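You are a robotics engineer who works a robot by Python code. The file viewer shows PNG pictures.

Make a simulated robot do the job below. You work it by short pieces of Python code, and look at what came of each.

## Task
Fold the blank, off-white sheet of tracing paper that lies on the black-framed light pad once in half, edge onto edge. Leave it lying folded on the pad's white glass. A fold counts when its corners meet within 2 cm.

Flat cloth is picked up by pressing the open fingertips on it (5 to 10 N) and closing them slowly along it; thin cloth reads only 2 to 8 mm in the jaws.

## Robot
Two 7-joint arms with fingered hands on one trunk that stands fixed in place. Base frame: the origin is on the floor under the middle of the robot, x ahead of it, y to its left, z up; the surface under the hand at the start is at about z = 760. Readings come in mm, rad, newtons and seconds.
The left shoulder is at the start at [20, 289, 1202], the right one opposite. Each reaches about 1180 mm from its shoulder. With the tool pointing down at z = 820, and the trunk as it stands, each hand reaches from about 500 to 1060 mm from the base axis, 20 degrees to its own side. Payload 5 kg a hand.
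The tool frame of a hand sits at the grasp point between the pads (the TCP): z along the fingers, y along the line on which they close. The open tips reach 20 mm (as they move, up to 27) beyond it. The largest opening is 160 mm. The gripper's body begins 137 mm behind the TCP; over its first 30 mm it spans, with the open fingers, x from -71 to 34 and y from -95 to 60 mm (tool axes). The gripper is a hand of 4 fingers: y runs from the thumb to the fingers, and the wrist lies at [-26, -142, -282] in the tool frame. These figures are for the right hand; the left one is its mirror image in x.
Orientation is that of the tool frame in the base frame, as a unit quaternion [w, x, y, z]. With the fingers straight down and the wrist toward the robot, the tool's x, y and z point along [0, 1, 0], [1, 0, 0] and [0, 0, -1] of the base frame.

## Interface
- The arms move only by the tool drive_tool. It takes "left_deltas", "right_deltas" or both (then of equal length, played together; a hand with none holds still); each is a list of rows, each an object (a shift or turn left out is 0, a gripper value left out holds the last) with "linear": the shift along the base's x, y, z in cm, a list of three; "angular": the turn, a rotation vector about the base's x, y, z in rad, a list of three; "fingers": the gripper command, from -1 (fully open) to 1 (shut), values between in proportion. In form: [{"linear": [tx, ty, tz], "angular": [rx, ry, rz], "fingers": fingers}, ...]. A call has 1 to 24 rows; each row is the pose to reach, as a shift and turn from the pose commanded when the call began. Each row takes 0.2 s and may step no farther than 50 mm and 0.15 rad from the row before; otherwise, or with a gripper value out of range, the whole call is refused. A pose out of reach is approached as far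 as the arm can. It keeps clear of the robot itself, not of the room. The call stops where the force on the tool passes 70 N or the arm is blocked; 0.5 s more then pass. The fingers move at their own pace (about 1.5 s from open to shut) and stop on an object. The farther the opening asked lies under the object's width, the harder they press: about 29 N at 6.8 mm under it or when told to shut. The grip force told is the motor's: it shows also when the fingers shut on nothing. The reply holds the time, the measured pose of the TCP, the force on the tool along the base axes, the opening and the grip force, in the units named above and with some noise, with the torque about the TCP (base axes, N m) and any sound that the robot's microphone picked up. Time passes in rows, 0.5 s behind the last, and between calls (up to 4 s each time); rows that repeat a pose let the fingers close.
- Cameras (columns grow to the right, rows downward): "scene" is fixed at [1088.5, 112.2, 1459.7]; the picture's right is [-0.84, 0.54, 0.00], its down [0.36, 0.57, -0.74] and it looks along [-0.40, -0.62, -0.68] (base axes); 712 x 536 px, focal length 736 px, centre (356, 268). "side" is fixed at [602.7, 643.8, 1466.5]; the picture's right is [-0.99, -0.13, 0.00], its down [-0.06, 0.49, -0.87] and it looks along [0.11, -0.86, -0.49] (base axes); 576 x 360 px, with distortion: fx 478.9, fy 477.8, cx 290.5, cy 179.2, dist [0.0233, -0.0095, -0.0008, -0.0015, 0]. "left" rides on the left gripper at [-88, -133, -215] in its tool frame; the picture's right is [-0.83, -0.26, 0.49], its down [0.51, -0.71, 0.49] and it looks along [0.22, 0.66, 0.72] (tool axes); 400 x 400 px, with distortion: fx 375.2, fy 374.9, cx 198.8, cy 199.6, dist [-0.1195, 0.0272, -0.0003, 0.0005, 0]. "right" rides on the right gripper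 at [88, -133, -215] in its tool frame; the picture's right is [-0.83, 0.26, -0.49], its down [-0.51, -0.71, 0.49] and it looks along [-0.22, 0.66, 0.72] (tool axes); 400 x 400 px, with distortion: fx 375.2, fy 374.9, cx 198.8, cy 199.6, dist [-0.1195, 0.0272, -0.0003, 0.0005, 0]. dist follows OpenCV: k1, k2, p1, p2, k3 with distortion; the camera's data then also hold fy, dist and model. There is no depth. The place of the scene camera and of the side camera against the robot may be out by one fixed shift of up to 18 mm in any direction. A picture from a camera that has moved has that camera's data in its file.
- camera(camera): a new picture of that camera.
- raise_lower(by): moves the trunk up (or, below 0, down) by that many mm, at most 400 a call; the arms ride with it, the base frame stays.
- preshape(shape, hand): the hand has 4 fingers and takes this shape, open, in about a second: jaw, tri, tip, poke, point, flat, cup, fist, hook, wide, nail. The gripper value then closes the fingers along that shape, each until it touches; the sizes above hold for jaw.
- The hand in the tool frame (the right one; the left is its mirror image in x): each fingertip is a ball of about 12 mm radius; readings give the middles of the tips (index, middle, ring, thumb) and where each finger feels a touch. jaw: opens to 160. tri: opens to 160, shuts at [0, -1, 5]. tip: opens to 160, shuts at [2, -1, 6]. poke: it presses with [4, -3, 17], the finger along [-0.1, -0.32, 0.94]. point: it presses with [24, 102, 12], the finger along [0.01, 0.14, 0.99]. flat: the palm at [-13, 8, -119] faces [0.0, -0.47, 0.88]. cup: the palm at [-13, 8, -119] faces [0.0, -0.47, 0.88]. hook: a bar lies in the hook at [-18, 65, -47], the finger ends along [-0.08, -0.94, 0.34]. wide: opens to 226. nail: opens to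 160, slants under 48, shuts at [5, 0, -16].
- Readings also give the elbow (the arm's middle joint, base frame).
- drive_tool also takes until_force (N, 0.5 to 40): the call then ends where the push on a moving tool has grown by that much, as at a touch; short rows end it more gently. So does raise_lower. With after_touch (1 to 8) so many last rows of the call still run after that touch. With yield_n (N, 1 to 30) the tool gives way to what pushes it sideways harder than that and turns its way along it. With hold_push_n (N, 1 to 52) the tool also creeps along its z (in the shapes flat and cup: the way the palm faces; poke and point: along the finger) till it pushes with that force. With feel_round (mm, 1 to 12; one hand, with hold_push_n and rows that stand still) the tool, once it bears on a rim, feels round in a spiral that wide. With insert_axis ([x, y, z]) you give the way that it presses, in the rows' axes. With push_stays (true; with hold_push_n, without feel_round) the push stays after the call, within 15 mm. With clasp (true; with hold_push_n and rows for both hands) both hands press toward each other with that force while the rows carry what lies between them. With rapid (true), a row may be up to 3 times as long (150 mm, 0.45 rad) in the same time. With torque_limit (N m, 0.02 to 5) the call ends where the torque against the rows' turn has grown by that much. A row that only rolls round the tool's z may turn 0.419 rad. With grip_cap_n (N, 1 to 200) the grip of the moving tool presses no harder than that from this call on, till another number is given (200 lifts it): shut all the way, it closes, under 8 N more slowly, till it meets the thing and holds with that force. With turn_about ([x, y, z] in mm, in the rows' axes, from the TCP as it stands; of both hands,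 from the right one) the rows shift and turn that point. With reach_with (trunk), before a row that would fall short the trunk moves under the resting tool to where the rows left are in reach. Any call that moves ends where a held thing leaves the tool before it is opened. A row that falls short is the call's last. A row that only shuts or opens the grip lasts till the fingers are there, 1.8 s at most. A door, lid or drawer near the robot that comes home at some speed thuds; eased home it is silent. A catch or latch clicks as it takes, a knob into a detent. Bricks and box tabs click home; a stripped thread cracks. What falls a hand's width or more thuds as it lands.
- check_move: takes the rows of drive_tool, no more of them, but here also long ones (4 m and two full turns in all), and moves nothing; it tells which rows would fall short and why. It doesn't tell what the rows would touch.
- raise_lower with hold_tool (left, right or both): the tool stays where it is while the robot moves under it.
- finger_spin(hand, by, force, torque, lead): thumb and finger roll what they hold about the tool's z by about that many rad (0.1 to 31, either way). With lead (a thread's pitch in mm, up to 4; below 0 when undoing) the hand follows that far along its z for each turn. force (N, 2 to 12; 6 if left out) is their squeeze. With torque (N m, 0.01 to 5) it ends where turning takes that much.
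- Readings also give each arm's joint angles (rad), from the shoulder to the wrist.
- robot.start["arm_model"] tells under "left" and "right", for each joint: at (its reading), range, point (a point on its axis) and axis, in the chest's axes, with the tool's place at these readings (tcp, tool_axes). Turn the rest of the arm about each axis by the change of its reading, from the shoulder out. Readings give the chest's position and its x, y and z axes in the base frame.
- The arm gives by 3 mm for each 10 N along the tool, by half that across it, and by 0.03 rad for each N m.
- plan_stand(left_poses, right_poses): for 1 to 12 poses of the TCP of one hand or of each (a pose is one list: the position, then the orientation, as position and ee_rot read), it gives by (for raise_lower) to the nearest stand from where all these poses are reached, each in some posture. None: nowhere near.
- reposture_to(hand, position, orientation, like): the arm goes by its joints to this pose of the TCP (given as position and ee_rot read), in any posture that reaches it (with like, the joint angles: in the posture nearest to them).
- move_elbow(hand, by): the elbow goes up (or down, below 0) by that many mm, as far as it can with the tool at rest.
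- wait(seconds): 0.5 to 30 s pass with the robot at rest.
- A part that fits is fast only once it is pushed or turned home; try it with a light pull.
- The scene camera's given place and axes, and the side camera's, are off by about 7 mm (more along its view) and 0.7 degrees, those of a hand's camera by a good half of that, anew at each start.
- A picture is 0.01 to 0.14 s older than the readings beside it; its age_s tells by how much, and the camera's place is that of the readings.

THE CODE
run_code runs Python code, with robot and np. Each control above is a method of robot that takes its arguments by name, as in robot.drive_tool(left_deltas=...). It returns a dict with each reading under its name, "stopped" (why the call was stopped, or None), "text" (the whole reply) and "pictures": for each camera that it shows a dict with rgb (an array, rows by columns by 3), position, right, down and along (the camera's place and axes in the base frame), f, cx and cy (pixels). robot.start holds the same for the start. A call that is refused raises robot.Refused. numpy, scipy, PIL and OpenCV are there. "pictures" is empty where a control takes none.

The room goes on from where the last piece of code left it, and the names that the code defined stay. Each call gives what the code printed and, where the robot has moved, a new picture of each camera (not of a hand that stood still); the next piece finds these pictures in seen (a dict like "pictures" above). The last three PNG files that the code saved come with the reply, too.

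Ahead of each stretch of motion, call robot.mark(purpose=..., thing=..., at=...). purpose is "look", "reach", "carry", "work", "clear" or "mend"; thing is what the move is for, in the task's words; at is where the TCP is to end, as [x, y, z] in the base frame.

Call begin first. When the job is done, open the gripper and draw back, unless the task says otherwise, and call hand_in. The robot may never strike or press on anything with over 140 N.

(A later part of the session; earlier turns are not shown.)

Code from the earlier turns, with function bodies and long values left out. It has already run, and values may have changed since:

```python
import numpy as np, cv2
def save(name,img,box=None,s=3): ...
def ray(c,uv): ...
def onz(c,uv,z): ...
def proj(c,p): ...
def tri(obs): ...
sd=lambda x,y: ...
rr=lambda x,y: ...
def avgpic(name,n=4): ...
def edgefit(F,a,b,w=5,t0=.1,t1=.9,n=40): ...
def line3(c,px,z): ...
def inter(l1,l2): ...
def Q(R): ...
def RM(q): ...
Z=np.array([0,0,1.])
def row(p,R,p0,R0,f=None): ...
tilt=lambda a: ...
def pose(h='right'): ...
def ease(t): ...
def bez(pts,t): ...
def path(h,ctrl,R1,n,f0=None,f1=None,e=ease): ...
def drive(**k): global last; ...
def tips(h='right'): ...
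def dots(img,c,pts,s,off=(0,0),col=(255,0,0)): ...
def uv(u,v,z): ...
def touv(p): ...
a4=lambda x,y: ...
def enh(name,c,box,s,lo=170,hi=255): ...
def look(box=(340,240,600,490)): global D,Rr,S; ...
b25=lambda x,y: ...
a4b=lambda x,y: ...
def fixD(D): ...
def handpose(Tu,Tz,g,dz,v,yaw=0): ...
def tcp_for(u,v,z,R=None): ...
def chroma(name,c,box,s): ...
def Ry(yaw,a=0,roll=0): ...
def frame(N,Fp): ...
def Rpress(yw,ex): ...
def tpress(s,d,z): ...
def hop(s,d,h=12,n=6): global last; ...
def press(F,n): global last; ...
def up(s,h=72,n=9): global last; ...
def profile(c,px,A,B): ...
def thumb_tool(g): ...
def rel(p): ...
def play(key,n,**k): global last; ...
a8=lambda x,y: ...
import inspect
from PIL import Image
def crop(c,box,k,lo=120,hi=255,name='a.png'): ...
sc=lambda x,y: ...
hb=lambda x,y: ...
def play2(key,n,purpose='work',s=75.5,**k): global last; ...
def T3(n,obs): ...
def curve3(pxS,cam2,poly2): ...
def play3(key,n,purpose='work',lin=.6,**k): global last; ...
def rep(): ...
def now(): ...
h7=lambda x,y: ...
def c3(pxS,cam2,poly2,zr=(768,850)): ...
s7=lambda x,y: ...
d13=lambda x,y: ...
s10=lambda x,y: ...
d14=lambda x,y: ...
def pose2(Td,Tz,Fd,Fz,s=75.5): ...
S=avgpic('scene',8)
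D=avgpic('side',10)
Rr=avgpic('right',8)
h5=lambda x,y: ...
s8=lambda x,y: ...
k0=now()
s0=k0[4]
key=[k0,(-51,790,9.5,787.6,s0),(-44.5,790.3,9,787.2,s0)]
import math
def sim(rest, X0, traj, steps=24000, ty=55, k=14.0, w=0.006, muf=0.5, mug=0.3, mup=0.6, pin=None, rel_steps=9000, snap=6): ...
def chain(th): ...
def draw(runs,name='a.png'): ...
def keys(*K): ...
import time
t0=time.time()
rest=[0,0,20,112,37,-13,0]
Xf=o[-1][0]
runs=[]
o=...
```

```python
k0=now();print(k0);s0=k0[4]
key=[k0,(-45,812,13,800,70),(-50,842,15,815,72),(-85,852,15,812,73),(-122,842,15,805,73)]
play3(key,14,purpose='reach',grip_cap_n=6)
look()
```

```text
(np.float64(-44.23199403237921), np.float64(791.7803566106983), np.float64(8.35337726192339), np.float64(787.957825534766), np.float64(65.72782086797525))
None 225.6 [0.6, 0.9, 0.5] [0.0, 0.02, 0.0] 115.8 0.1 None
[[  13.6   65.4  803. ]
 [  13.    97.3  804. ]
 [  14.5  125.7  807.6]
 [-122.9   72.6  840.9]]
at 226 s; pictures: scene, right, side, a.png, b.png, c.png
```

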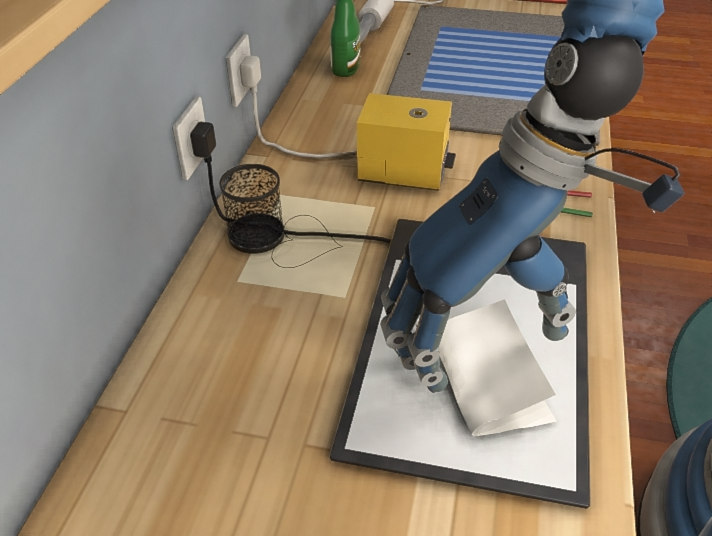

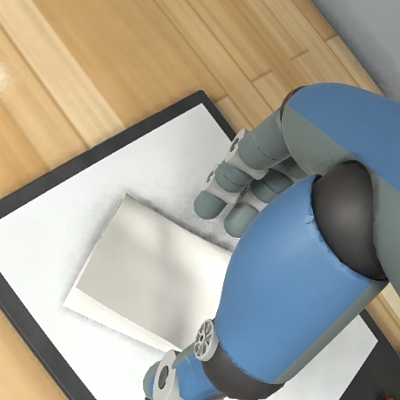

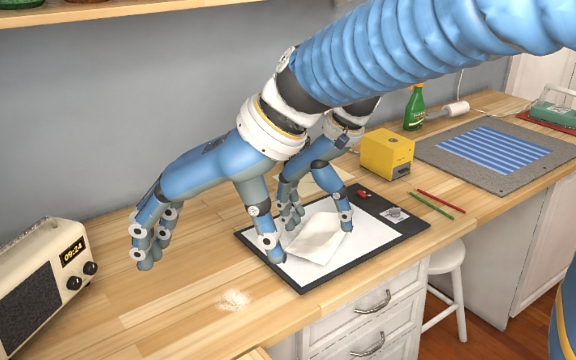

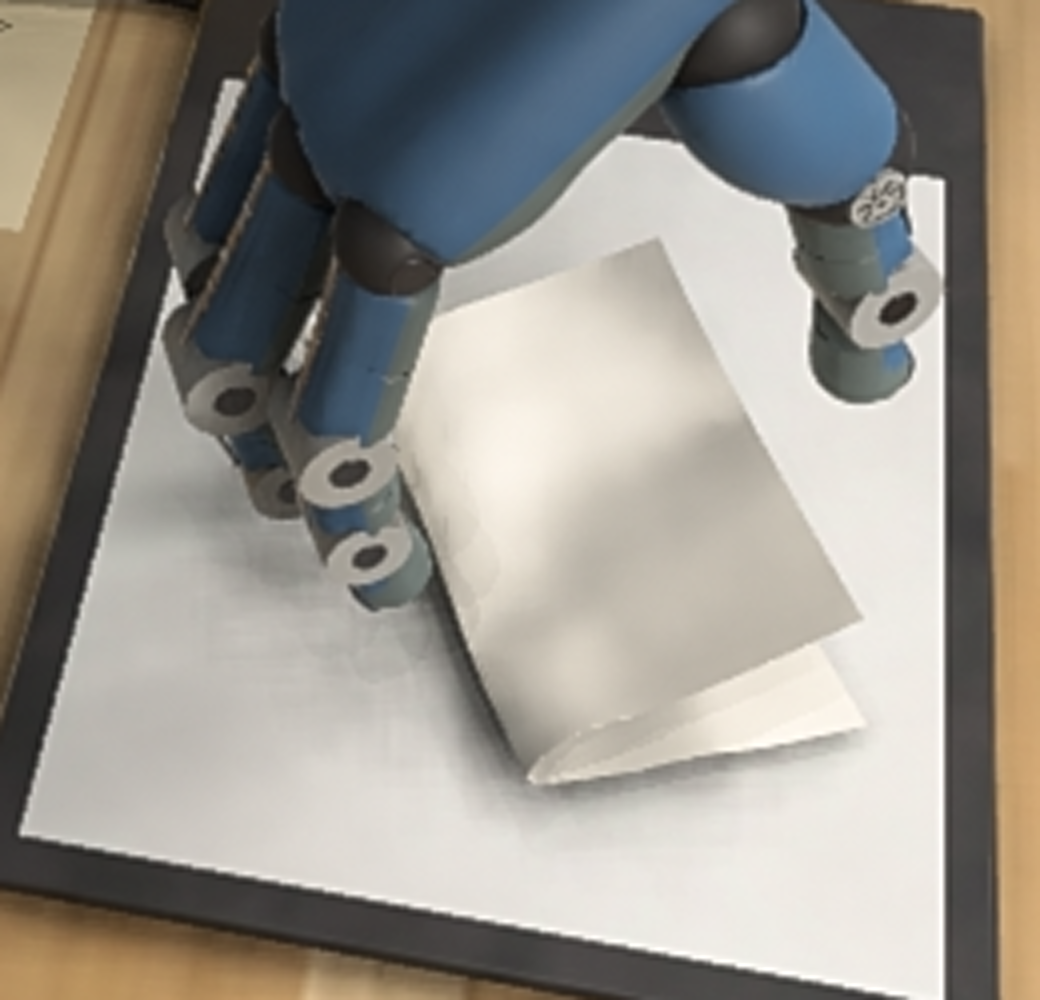

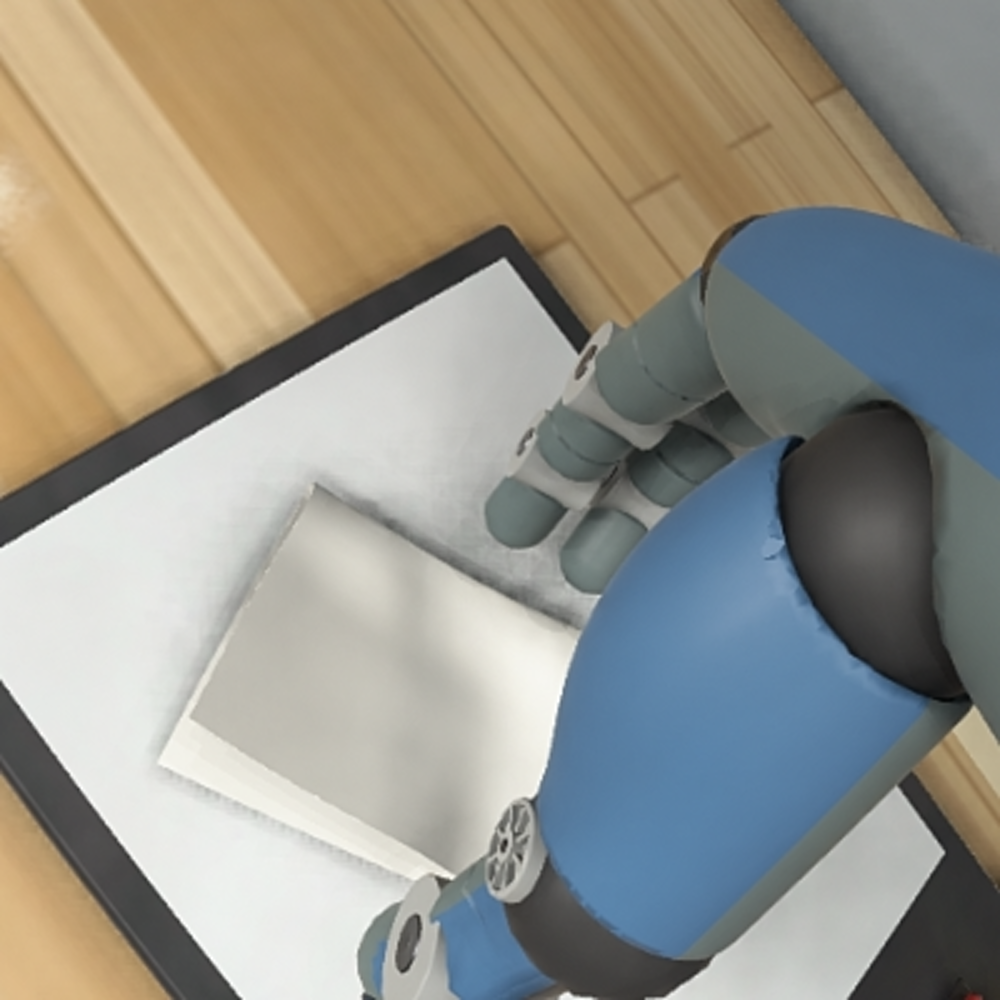

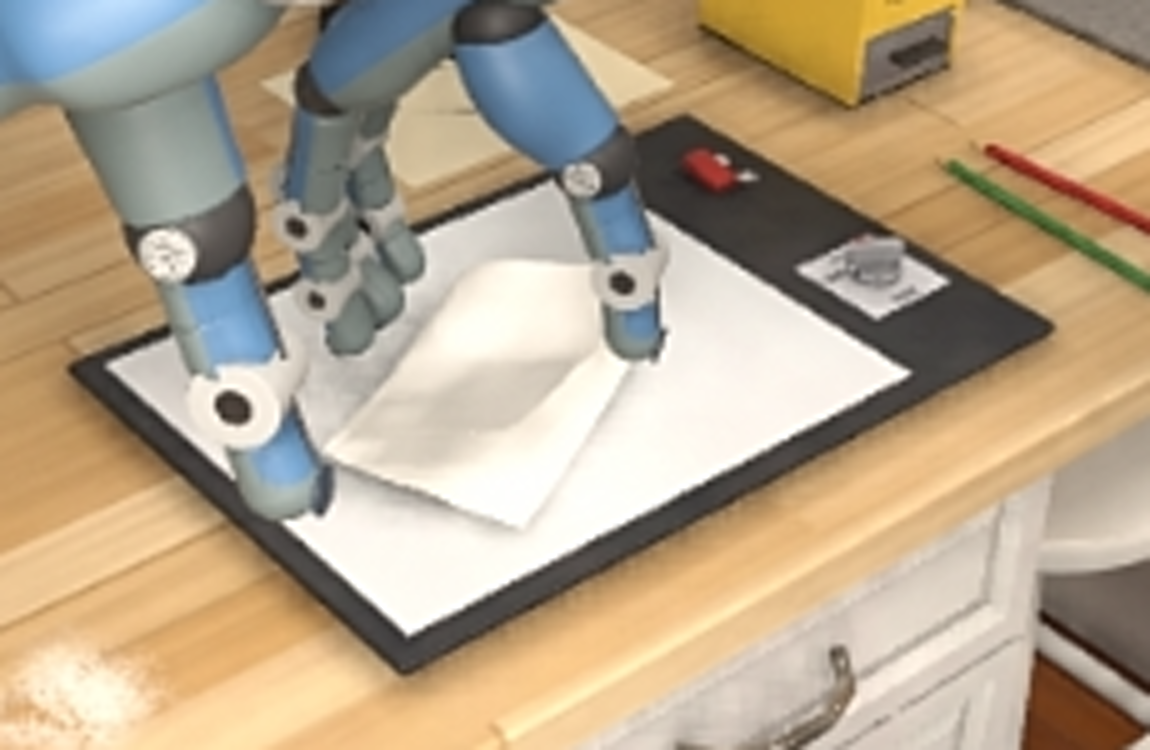

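```python
Df=fixD(D)
fN=T3('foldN',[(S,a4(527,780)),(Rr,b25(314,484)),(Df,sd(325,452))])
tN=T3('topN',[(S,a4(864,620)),(Rr,b25(188,717)),(Df,sd(512,425))])
bN=T3('botN',[(S,a4(866,724)),(Rr,b25(158,766)),(Df,sd(523,531))])
print('edge',c3([a4(864,620),a4(825,550),a4(785,480),a4(748,415),a4(720,360)],Rr,[b25(188,717),b25(290,783),b25(380,836),b25(447,872),b25(520,905)],(780,835)))
print('spine',c3([a4(527,780),a4(490,705),a4(460,640),a4(437,570),a4(405,485)],Rr,[b25(314,484),b25(400,536),b25(490,587),b25(580,629),b25(650,660)],(770,805)))
print('topF',[rel(onz(S,a4(659,238),z)) for z in (810,820,830)])
print('botedge',[rel(onz(Rr,b25(*q),775)) for q in [(280,822),(412,880)]])
```

```text
foldN [ -5.1   3.4 784. ] [0.1 0.3 0.2]
topN [-94.9   0.4 829.8] [0.9 1.6 2.2]
botN [-104.7    0.4  776.4] [1.7 1.6 1.4]
edge [[ -94.2   -0.8  830. ]
 [ -96.3   26.   826.8]
 [ -99.1   55.5  821.8]
 [-100.7   82.9  819. ]
 [-100.9  103.6  820.8]]
spine [[ -5.1   3.3 784.2]
 [ -5.3  31.1 781.2]
 [ -5.6  55.4 780. ]
 [ -7.   78.9 782.8]
 [ -7.1 108.  787.5]]
topF [array([[-109.6,  165. ,  810. ]]), array([[-104.3,  156. ,  820. ]]), array([[-98.9, 147.1, 830. ]])]
botedge [array([[-103.3,   40.8,  775. ]]), array([[-103.3,   86.2,  775. ]])]
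at 226 s; pictures: none, as the robot has not moved
```

```python
S0=S
last=robot.wait(seconds=10)
S=avgpic('scene',6)
def corner_shift(A,B,pt,w=12):
    x,y=map(int,pt);a=A['rgb'][y-w:y+w,x-w:x+w].mean(2).astype(np.float32);b=B['rgb'][y-w-4:y+w+4,x-w-4:x+w+4].mean(2).astype(np.float32)
    a=cv2.resize(a,None,fx=8,fy=8,interpolation=cv2.INTER_CUBIC);b=cv2.resize(b,None,fx=8,fy=8,interpolation=cv2.INTER_CUBIC)
    r=cv2.matchTemplate(b,a,cv2.TM_CCOEFF_NORMED);j,i=np.unravel_index(r.argmax(),r.shape);return (i-32)/8,(j-32)/8,r.max()
for q in [(864,620),(659,238),(866,724),(527,780)]:print(corner_shift(S0,S,a4(*q),8))
save('a.png',S['rgb'].astype(np.uint8),(340,240,600,490),4)
```

```text
(np.float64(0.0), np.float64(0.0), np.float32(0.99964607))
(np.float64(0.0), np.float64(0.0), np.float32(0.9996096))
(np.float64(0.0), np.float64(0.0), np.float32(0.9990857))
(np.float64(0.0), np.float64(0.0), np.float32(0.9997102))
at 236 s; pictures: scene, side, a.png
```

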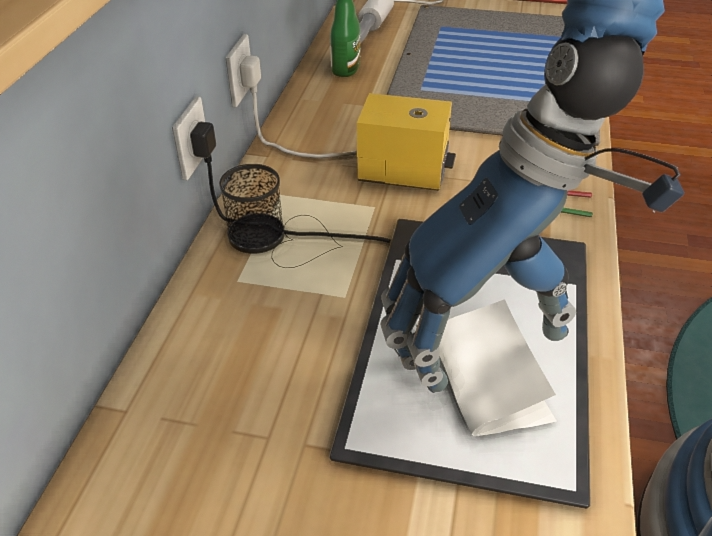

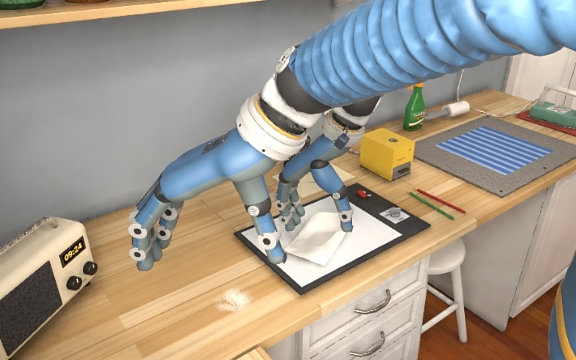

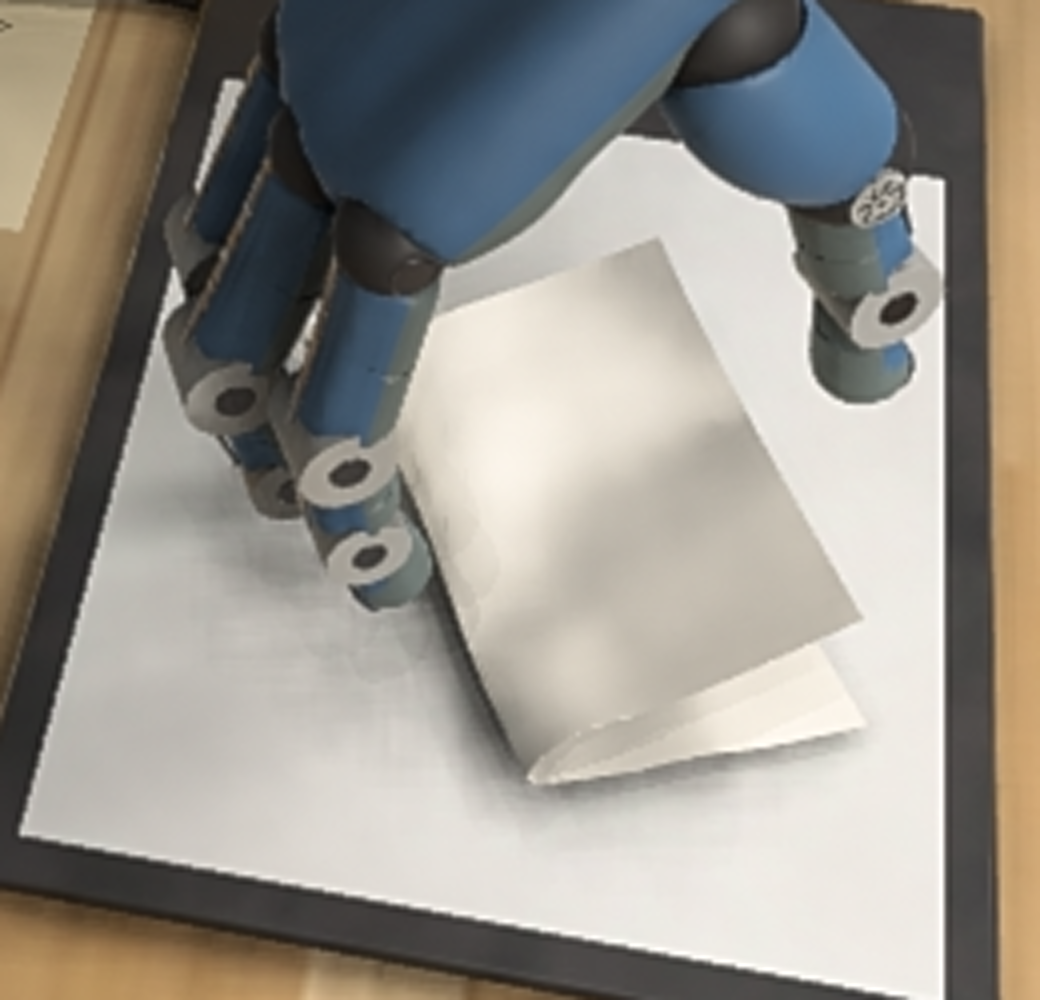

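```python
crop(S,(455,365,565,445),10,150,250,'b.png')
top=[a4(*q) for q in [(527,780),(545,755),(570,735),(598,723),(635,712),(690,692),(750,668),(810,642),(864,620)]]
bot=[a4(*q) for q in [(527,780),(548,784),(590,778),(640,769),(700,756),(780,741),(866,724)]]
print(profile(S,top,fN,tN).T);print(profile(S,bot,fN,bN).T)
import os;print(os.cpu_count())
try:
    import numba;print('numba')
except Exception as e:print(e)
import shutil;print(shutil.which('gcc'),shutil.which('cc'))
```

```text
[[  0.1   4.1  10.4  18.   28.3  43.3  59.6  75.6  90.1]
 [784.  794.3 801.4 804.5 806.3 810.6 816.3 822.9 828.2]]
[[  0.1   6.6  19.   33.6  51.2  75.  100.8]
 [784.  780.  778.8 778.3 778.7 778.2 778. ]]
2
No module named 'numba'
None None
at 236 s; pictures: b.png
```

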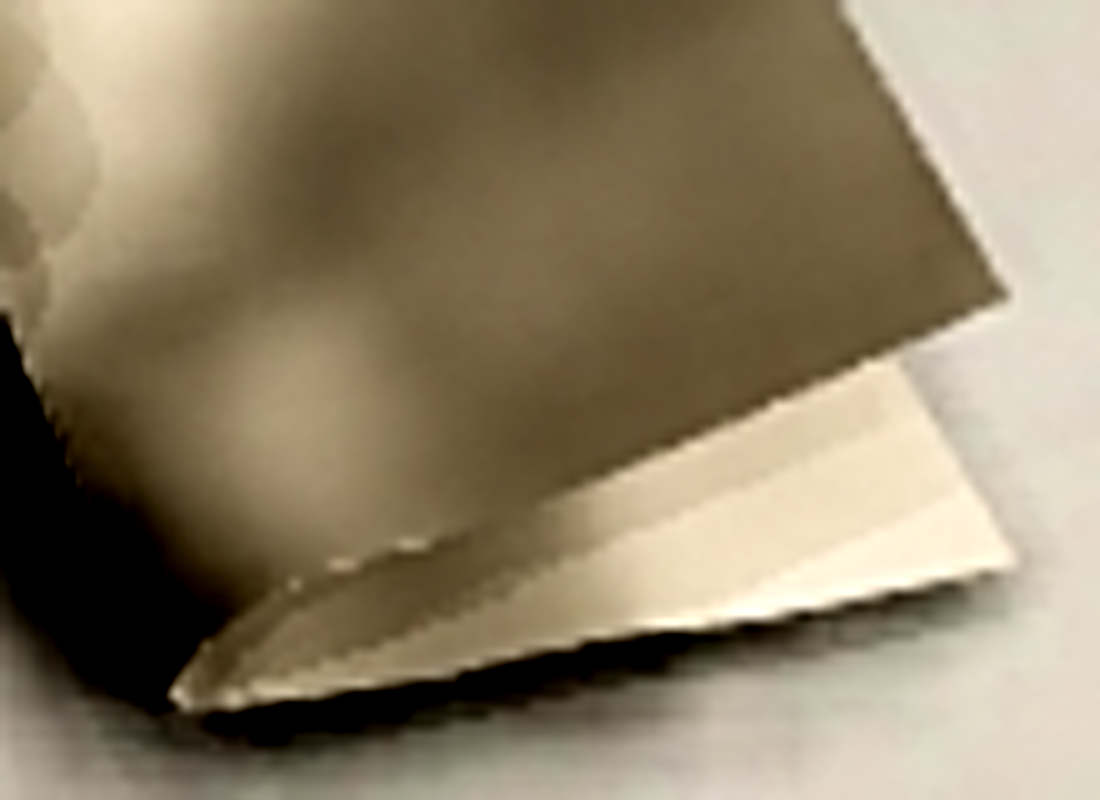

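```python
src=inspect.getsource(sim).replace("for j,p in pin: F","for j,p in pin(it/steps): F");exec(src)
rest=[0,0,11,112,36,-8,0]
Xf=sim(rest,chain(rest),lambda t:[[-60,60]],steps=60,rel_steps=9000,snap=1)[0][-1][0]
def trial(xp,push,fpath,steps=15000):
    o,r=sim(rest,Xf,keys((xp-10,55,-16,20),(xp,15.7,-16,20),(xp,15.7,-16,20)),steps=6000,rel_steps=1,snap=1);X=o[-1][0]
    K=[(xp-p,15.7,*f) for p,f in zip(push,fpath)];ts=np.linspace(0,1,len(K))
    pin=lambda t:[(1,X[1]),(7,(X[7,0]-np.interp(t,ts,push),3))]
    return sim(r,X,keys(*K),steps=steps,pin=pin,rel_steps=8000)
runs=[]
for a in [(61,[0,8,16,24,30],[(-10,22),(-10,18),(-9,15),(-9,14),(-9,14)]),
          (66,[0,0,0,0,0],[(-10,17),(-3,24),(5,29),(14,31),(23,31)]),
          (66,[0,5,10,10,10],[(-10,17),(-10,16),(-8,18),(0,24),(10,26)]),
          (84,[0,0,0,0,0],[(-10,17),(-2,24),(10,29),(22,30),(36,28)])]:
    o,r=trial(*a);runs.append(o);print(r)
draw(runs)
```

```text
[  0.    0.   11.  112.   80.7  -8.    0. ]
[  0.   0.  11. 112.  36.  -8.   0.]
[  0.   0.  11. 112.  36.  -8.   0.]
[  0.   0.  11. 112.  36.  -8.   0.]
at 236 s; pictures: a.png
```

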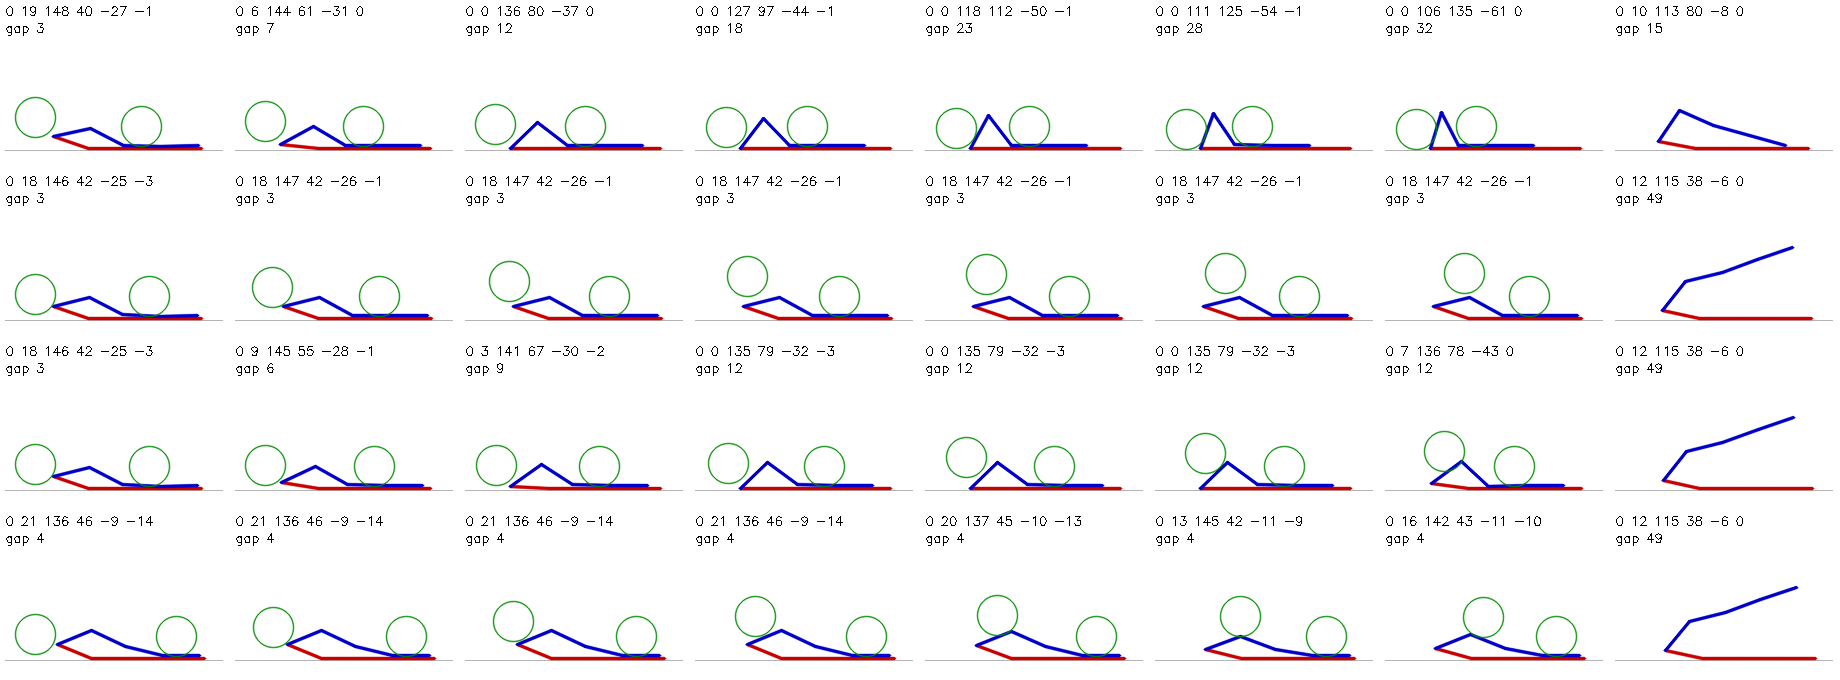

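```python
runs=[]
for a in [(68,[0,0,0,0,0,0],[(-13,14),(-8,14),(-2,20),(6,26),(15,29),(24,30)]),
          (74,[0,0,0,0,0,0],[(-13,14),(-8,14),(-2,20),(8,26),(20,29),(34,29)]),
          (84,[0,0,0,0,0,0],[(-13,14),(-8,14),(-1,19),(10,24),(24,26),(40,26)]),
          (66,[0,0,0,4,8,12],[(-13,14),(-8,14),(-2,20),(4,25),(9,25),(12,23)]),
          (66,[0,0,0,0,0,0],[(-13,14),(-8,14),(-2,16),(4,19),(11,21),(18,22)])]:
    o,r=trial(*a);runs.append(o);print(r)
draw(runs)
```

```text
[  0.    3.   11.  112.   36.  -38.7   0. ]
[  0.    0.   11.  112.   36.  -12.9   0. ]
[  0.   0.  11. 112.  36.  -8.   0.]
[  0.    0.   11.  112.   48.8 -46.4   0. ]
[  0.    0.   16.2 113.3  36.  -25.4   0. ]
at 236 s; pictures: a.png
```

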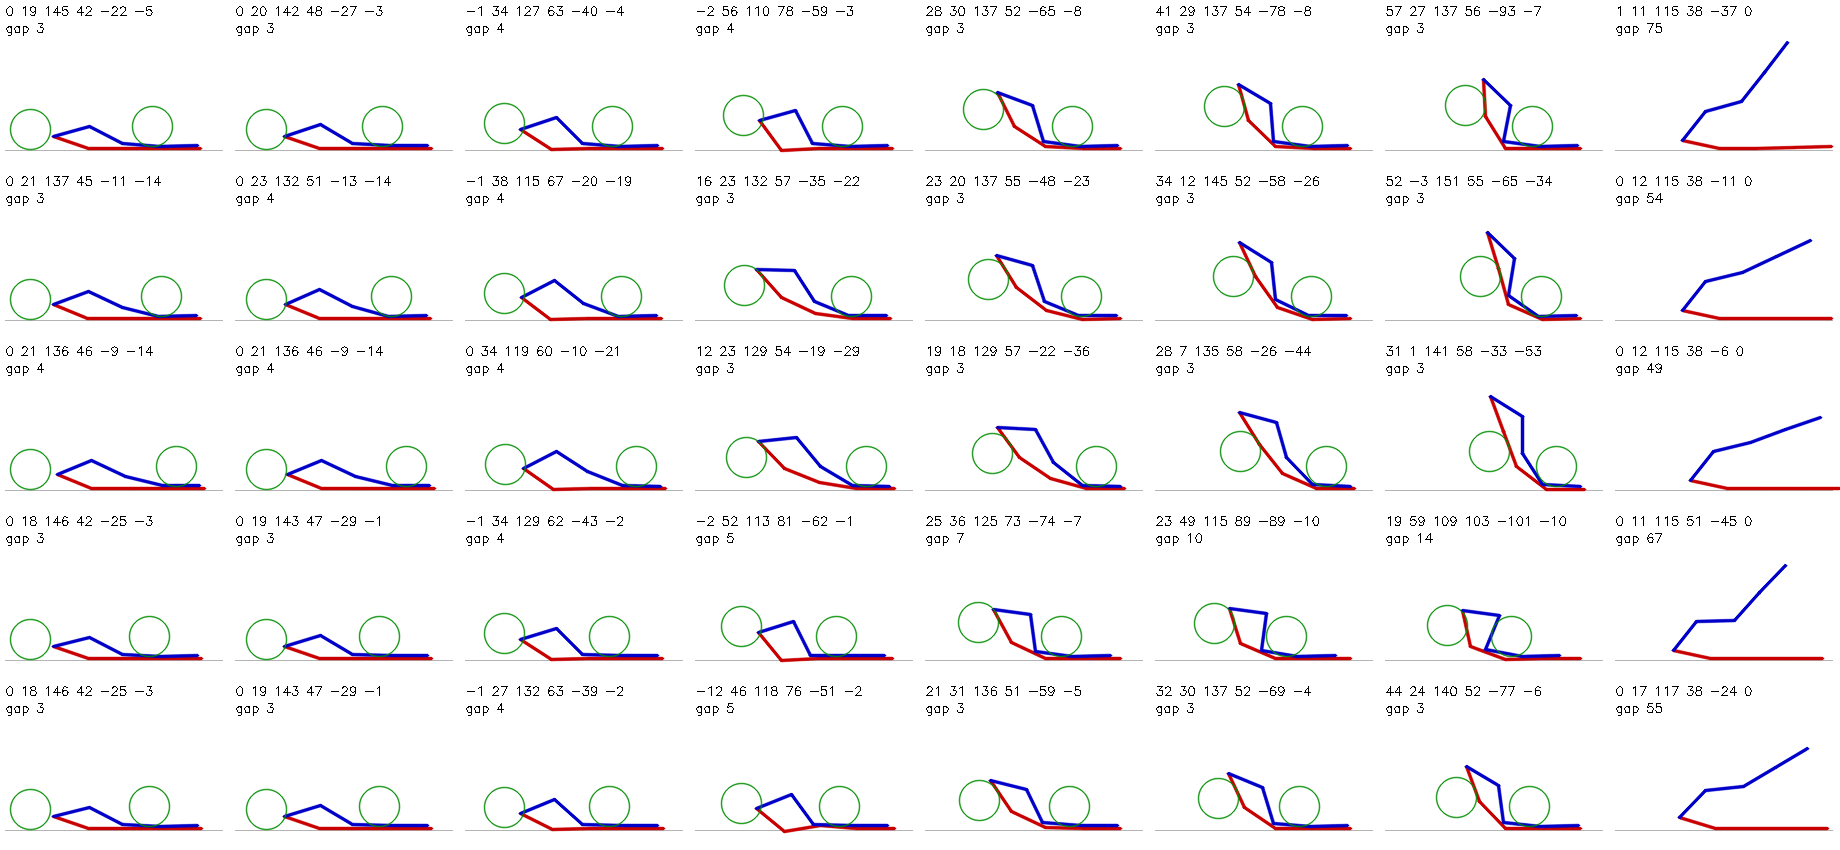

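```python
key=[now(),(-96,850,13,810,73),(-63,842,11,812,73),(-60,815,8,803,73),(-60,791.5,7,796,73)]
play3(key,16,grip_cap_n=25)
p0,R0=pose()
robot.mark(purpose='work',thing='fold of the tracing paper',at=(p0-4*Z).tolist())
last=robot.drive_tool(right_deltas=[{'linear':[0,0,-.2]},{'linear':[0,0,-.35]}]+[{'linear':[0,0,-.45]}]*3,hold_push_n=10);rep()
look()
crop(S,(430,330,570,445),8,140,250,'a.png');
```

```text
None 240.2 [-1.1, -0.6, 0.1] [0.01, -0.06, -0.01] 42.3 0.0 None
[[  7.   65.8 796.3]
 [  5.9  95.6 796.2]
 [  5.5 124.5 801.4]
 [-60.8  74.9 790.9]]
None 241.7 [-1.2, -0.2, 12.1] [0.2, 0.43, 0.04] 41.3 0.0 [None, None, None, [5.6, -38.8, 20.2]]
[[  7.3  66.2 793.5]
 [  7.3  96.3 792.9]
 [  5.7 124.9 798.5]
 [-60.   75.1 788.5]]
at 242 s; pictures: scene, right, side, b.png, c.png, a.png
```

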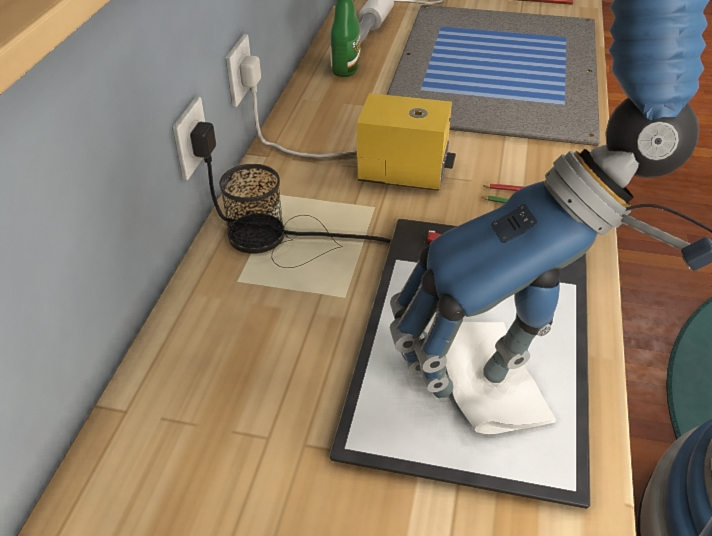

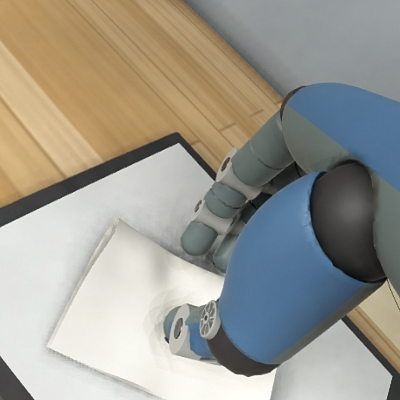

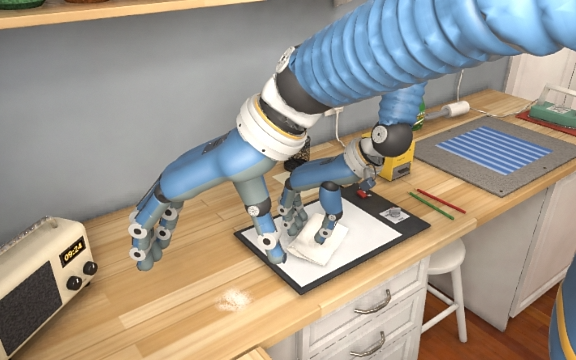

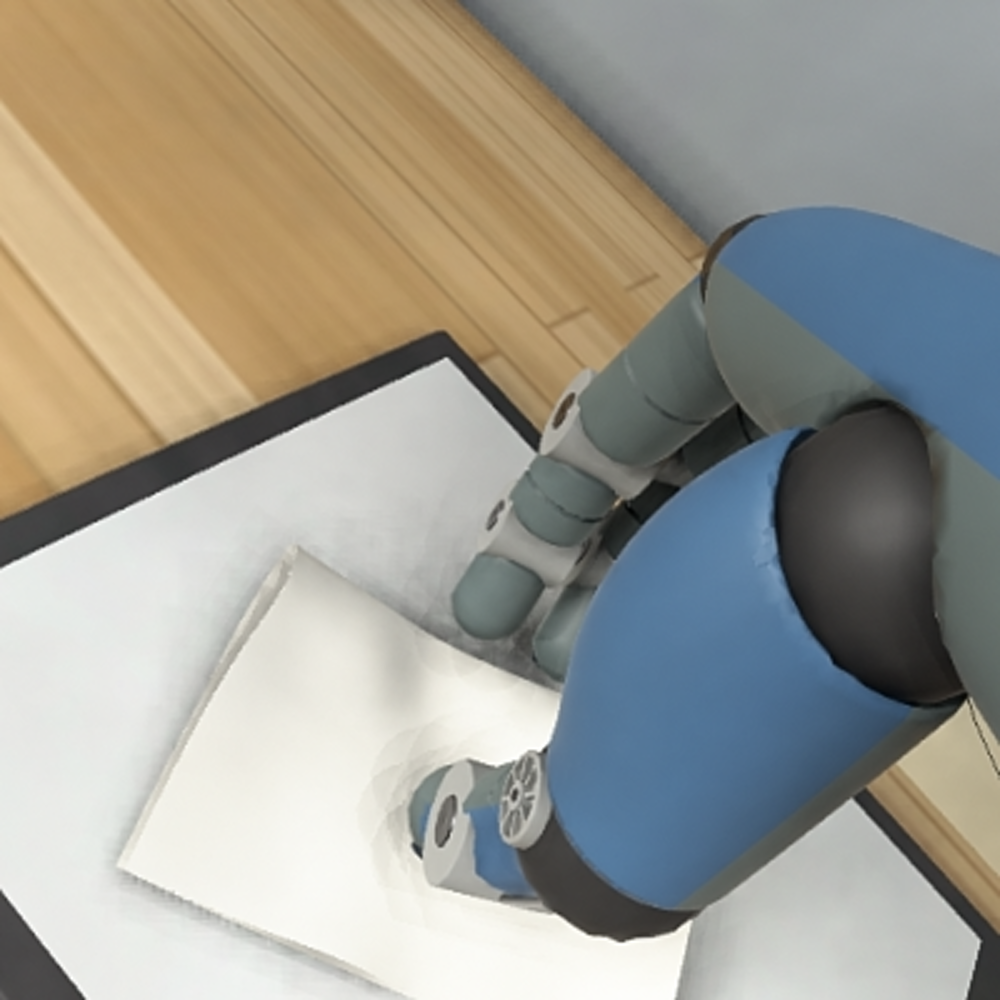

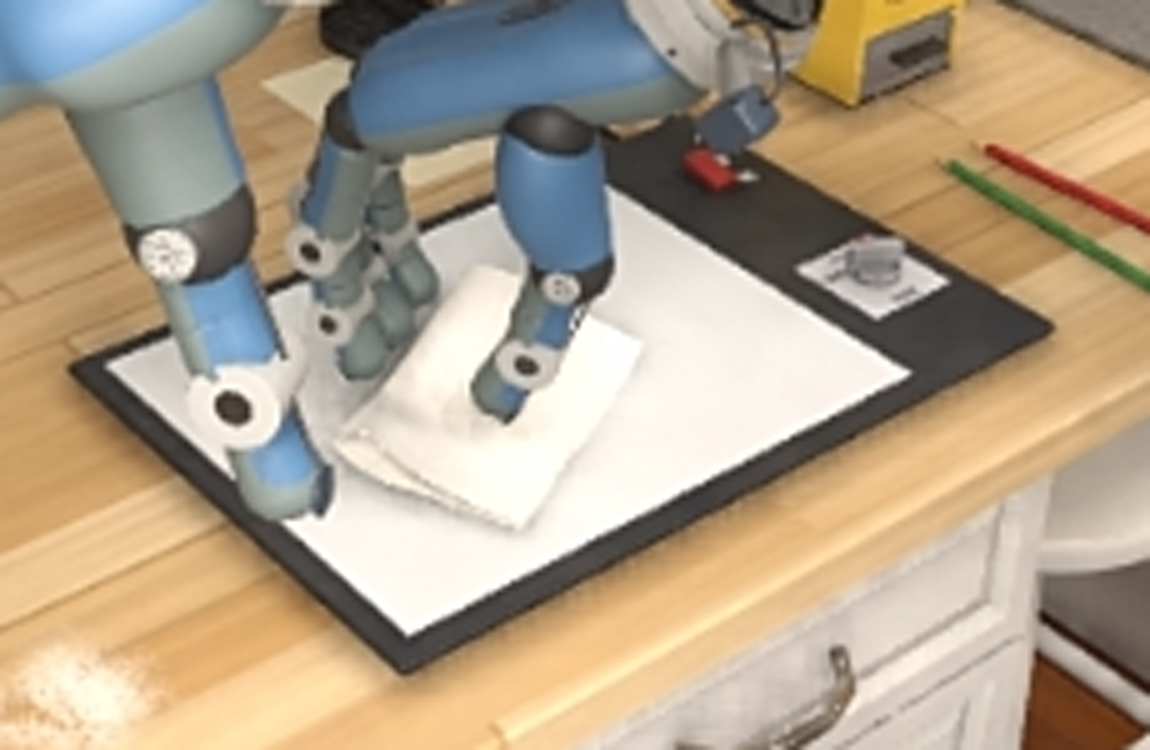

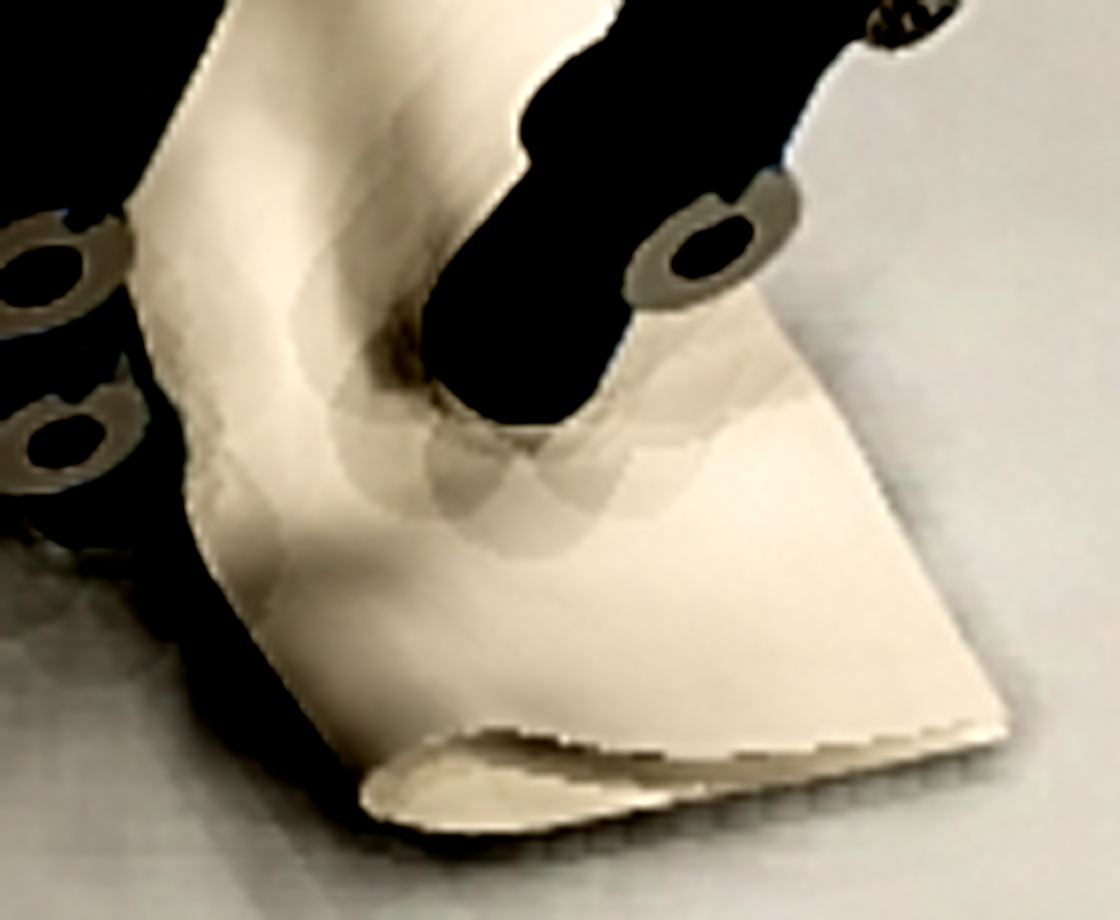

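```python
Df=fixD(D)
fN=T3('foldN',[(S,s8(358,800)),(Rr,b25(296,545)),(Df,sd(333,438))])
tN=T3('topN',[(S,s8(1012,727)),(Rr,b25(116,866)),(Df,sd(521,528))])
print('edge',rel(onz(Rr,b25(400,998),776)))
print(c3([s8(358,800),s8(275,670),s8(200,545),s8(183,420),s8(150,335),s8(130,280)],Rr,[b25(296,545),b25(380,599),b25(470,653),b25(558,690),b25(640,722)],(770,805)))
```

```text
foldN [ -8.3   5.2 791. ] [0.7 0.3 0.5]
topN [-104.1   -0.6  778.7] [1.3 1.2 1.4]
edge [[-105.4   74.3  776. ]]
[[ -8.5   4.8 790.2]
 [ -7.   31.1 785.5]
 [ -5.9  56.9 781.5]
 [ -9.7  75.2 786.5]
 [ -9.9  90.  788.3]
 [-10.   99.4 789.8]]
at 242 s; pictures: none, as the robot has not moved
```

```python
k0=now();print(k0);s0=k0[4];Tz=k0[1]
key=[k0,(-54,Tz,5.5,791.8,s0),(-47.5,Tz,5.5,789,s0)]
play3(key,10,hold_push_n=10,lin=.8)
look()
crop(S,(430,330,570,445),8,140,250,'a.png');
```

```text
(np.float64(-59.95384295837752), np.float64(788.4993341078746), np.float64(7.281344267900149), np.float64(793.1619585627128), np.float64(72.83098796265605))
None 244.4 [6.2, -3.7, 12.6] [0.15, 0.12, -0.05] 27.7 0.1 [None, None, None, [6.5, -30.4, 21.0]]
[[ 11.6  63.3 787.8]
 [ 10.7  94.  788.3]
 [ 10.2 122.6 793.2]
 [-38.5  71.9 787.9]]
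at 244 s; pictures: scene, right, side, b.png, c.png, a.png
```

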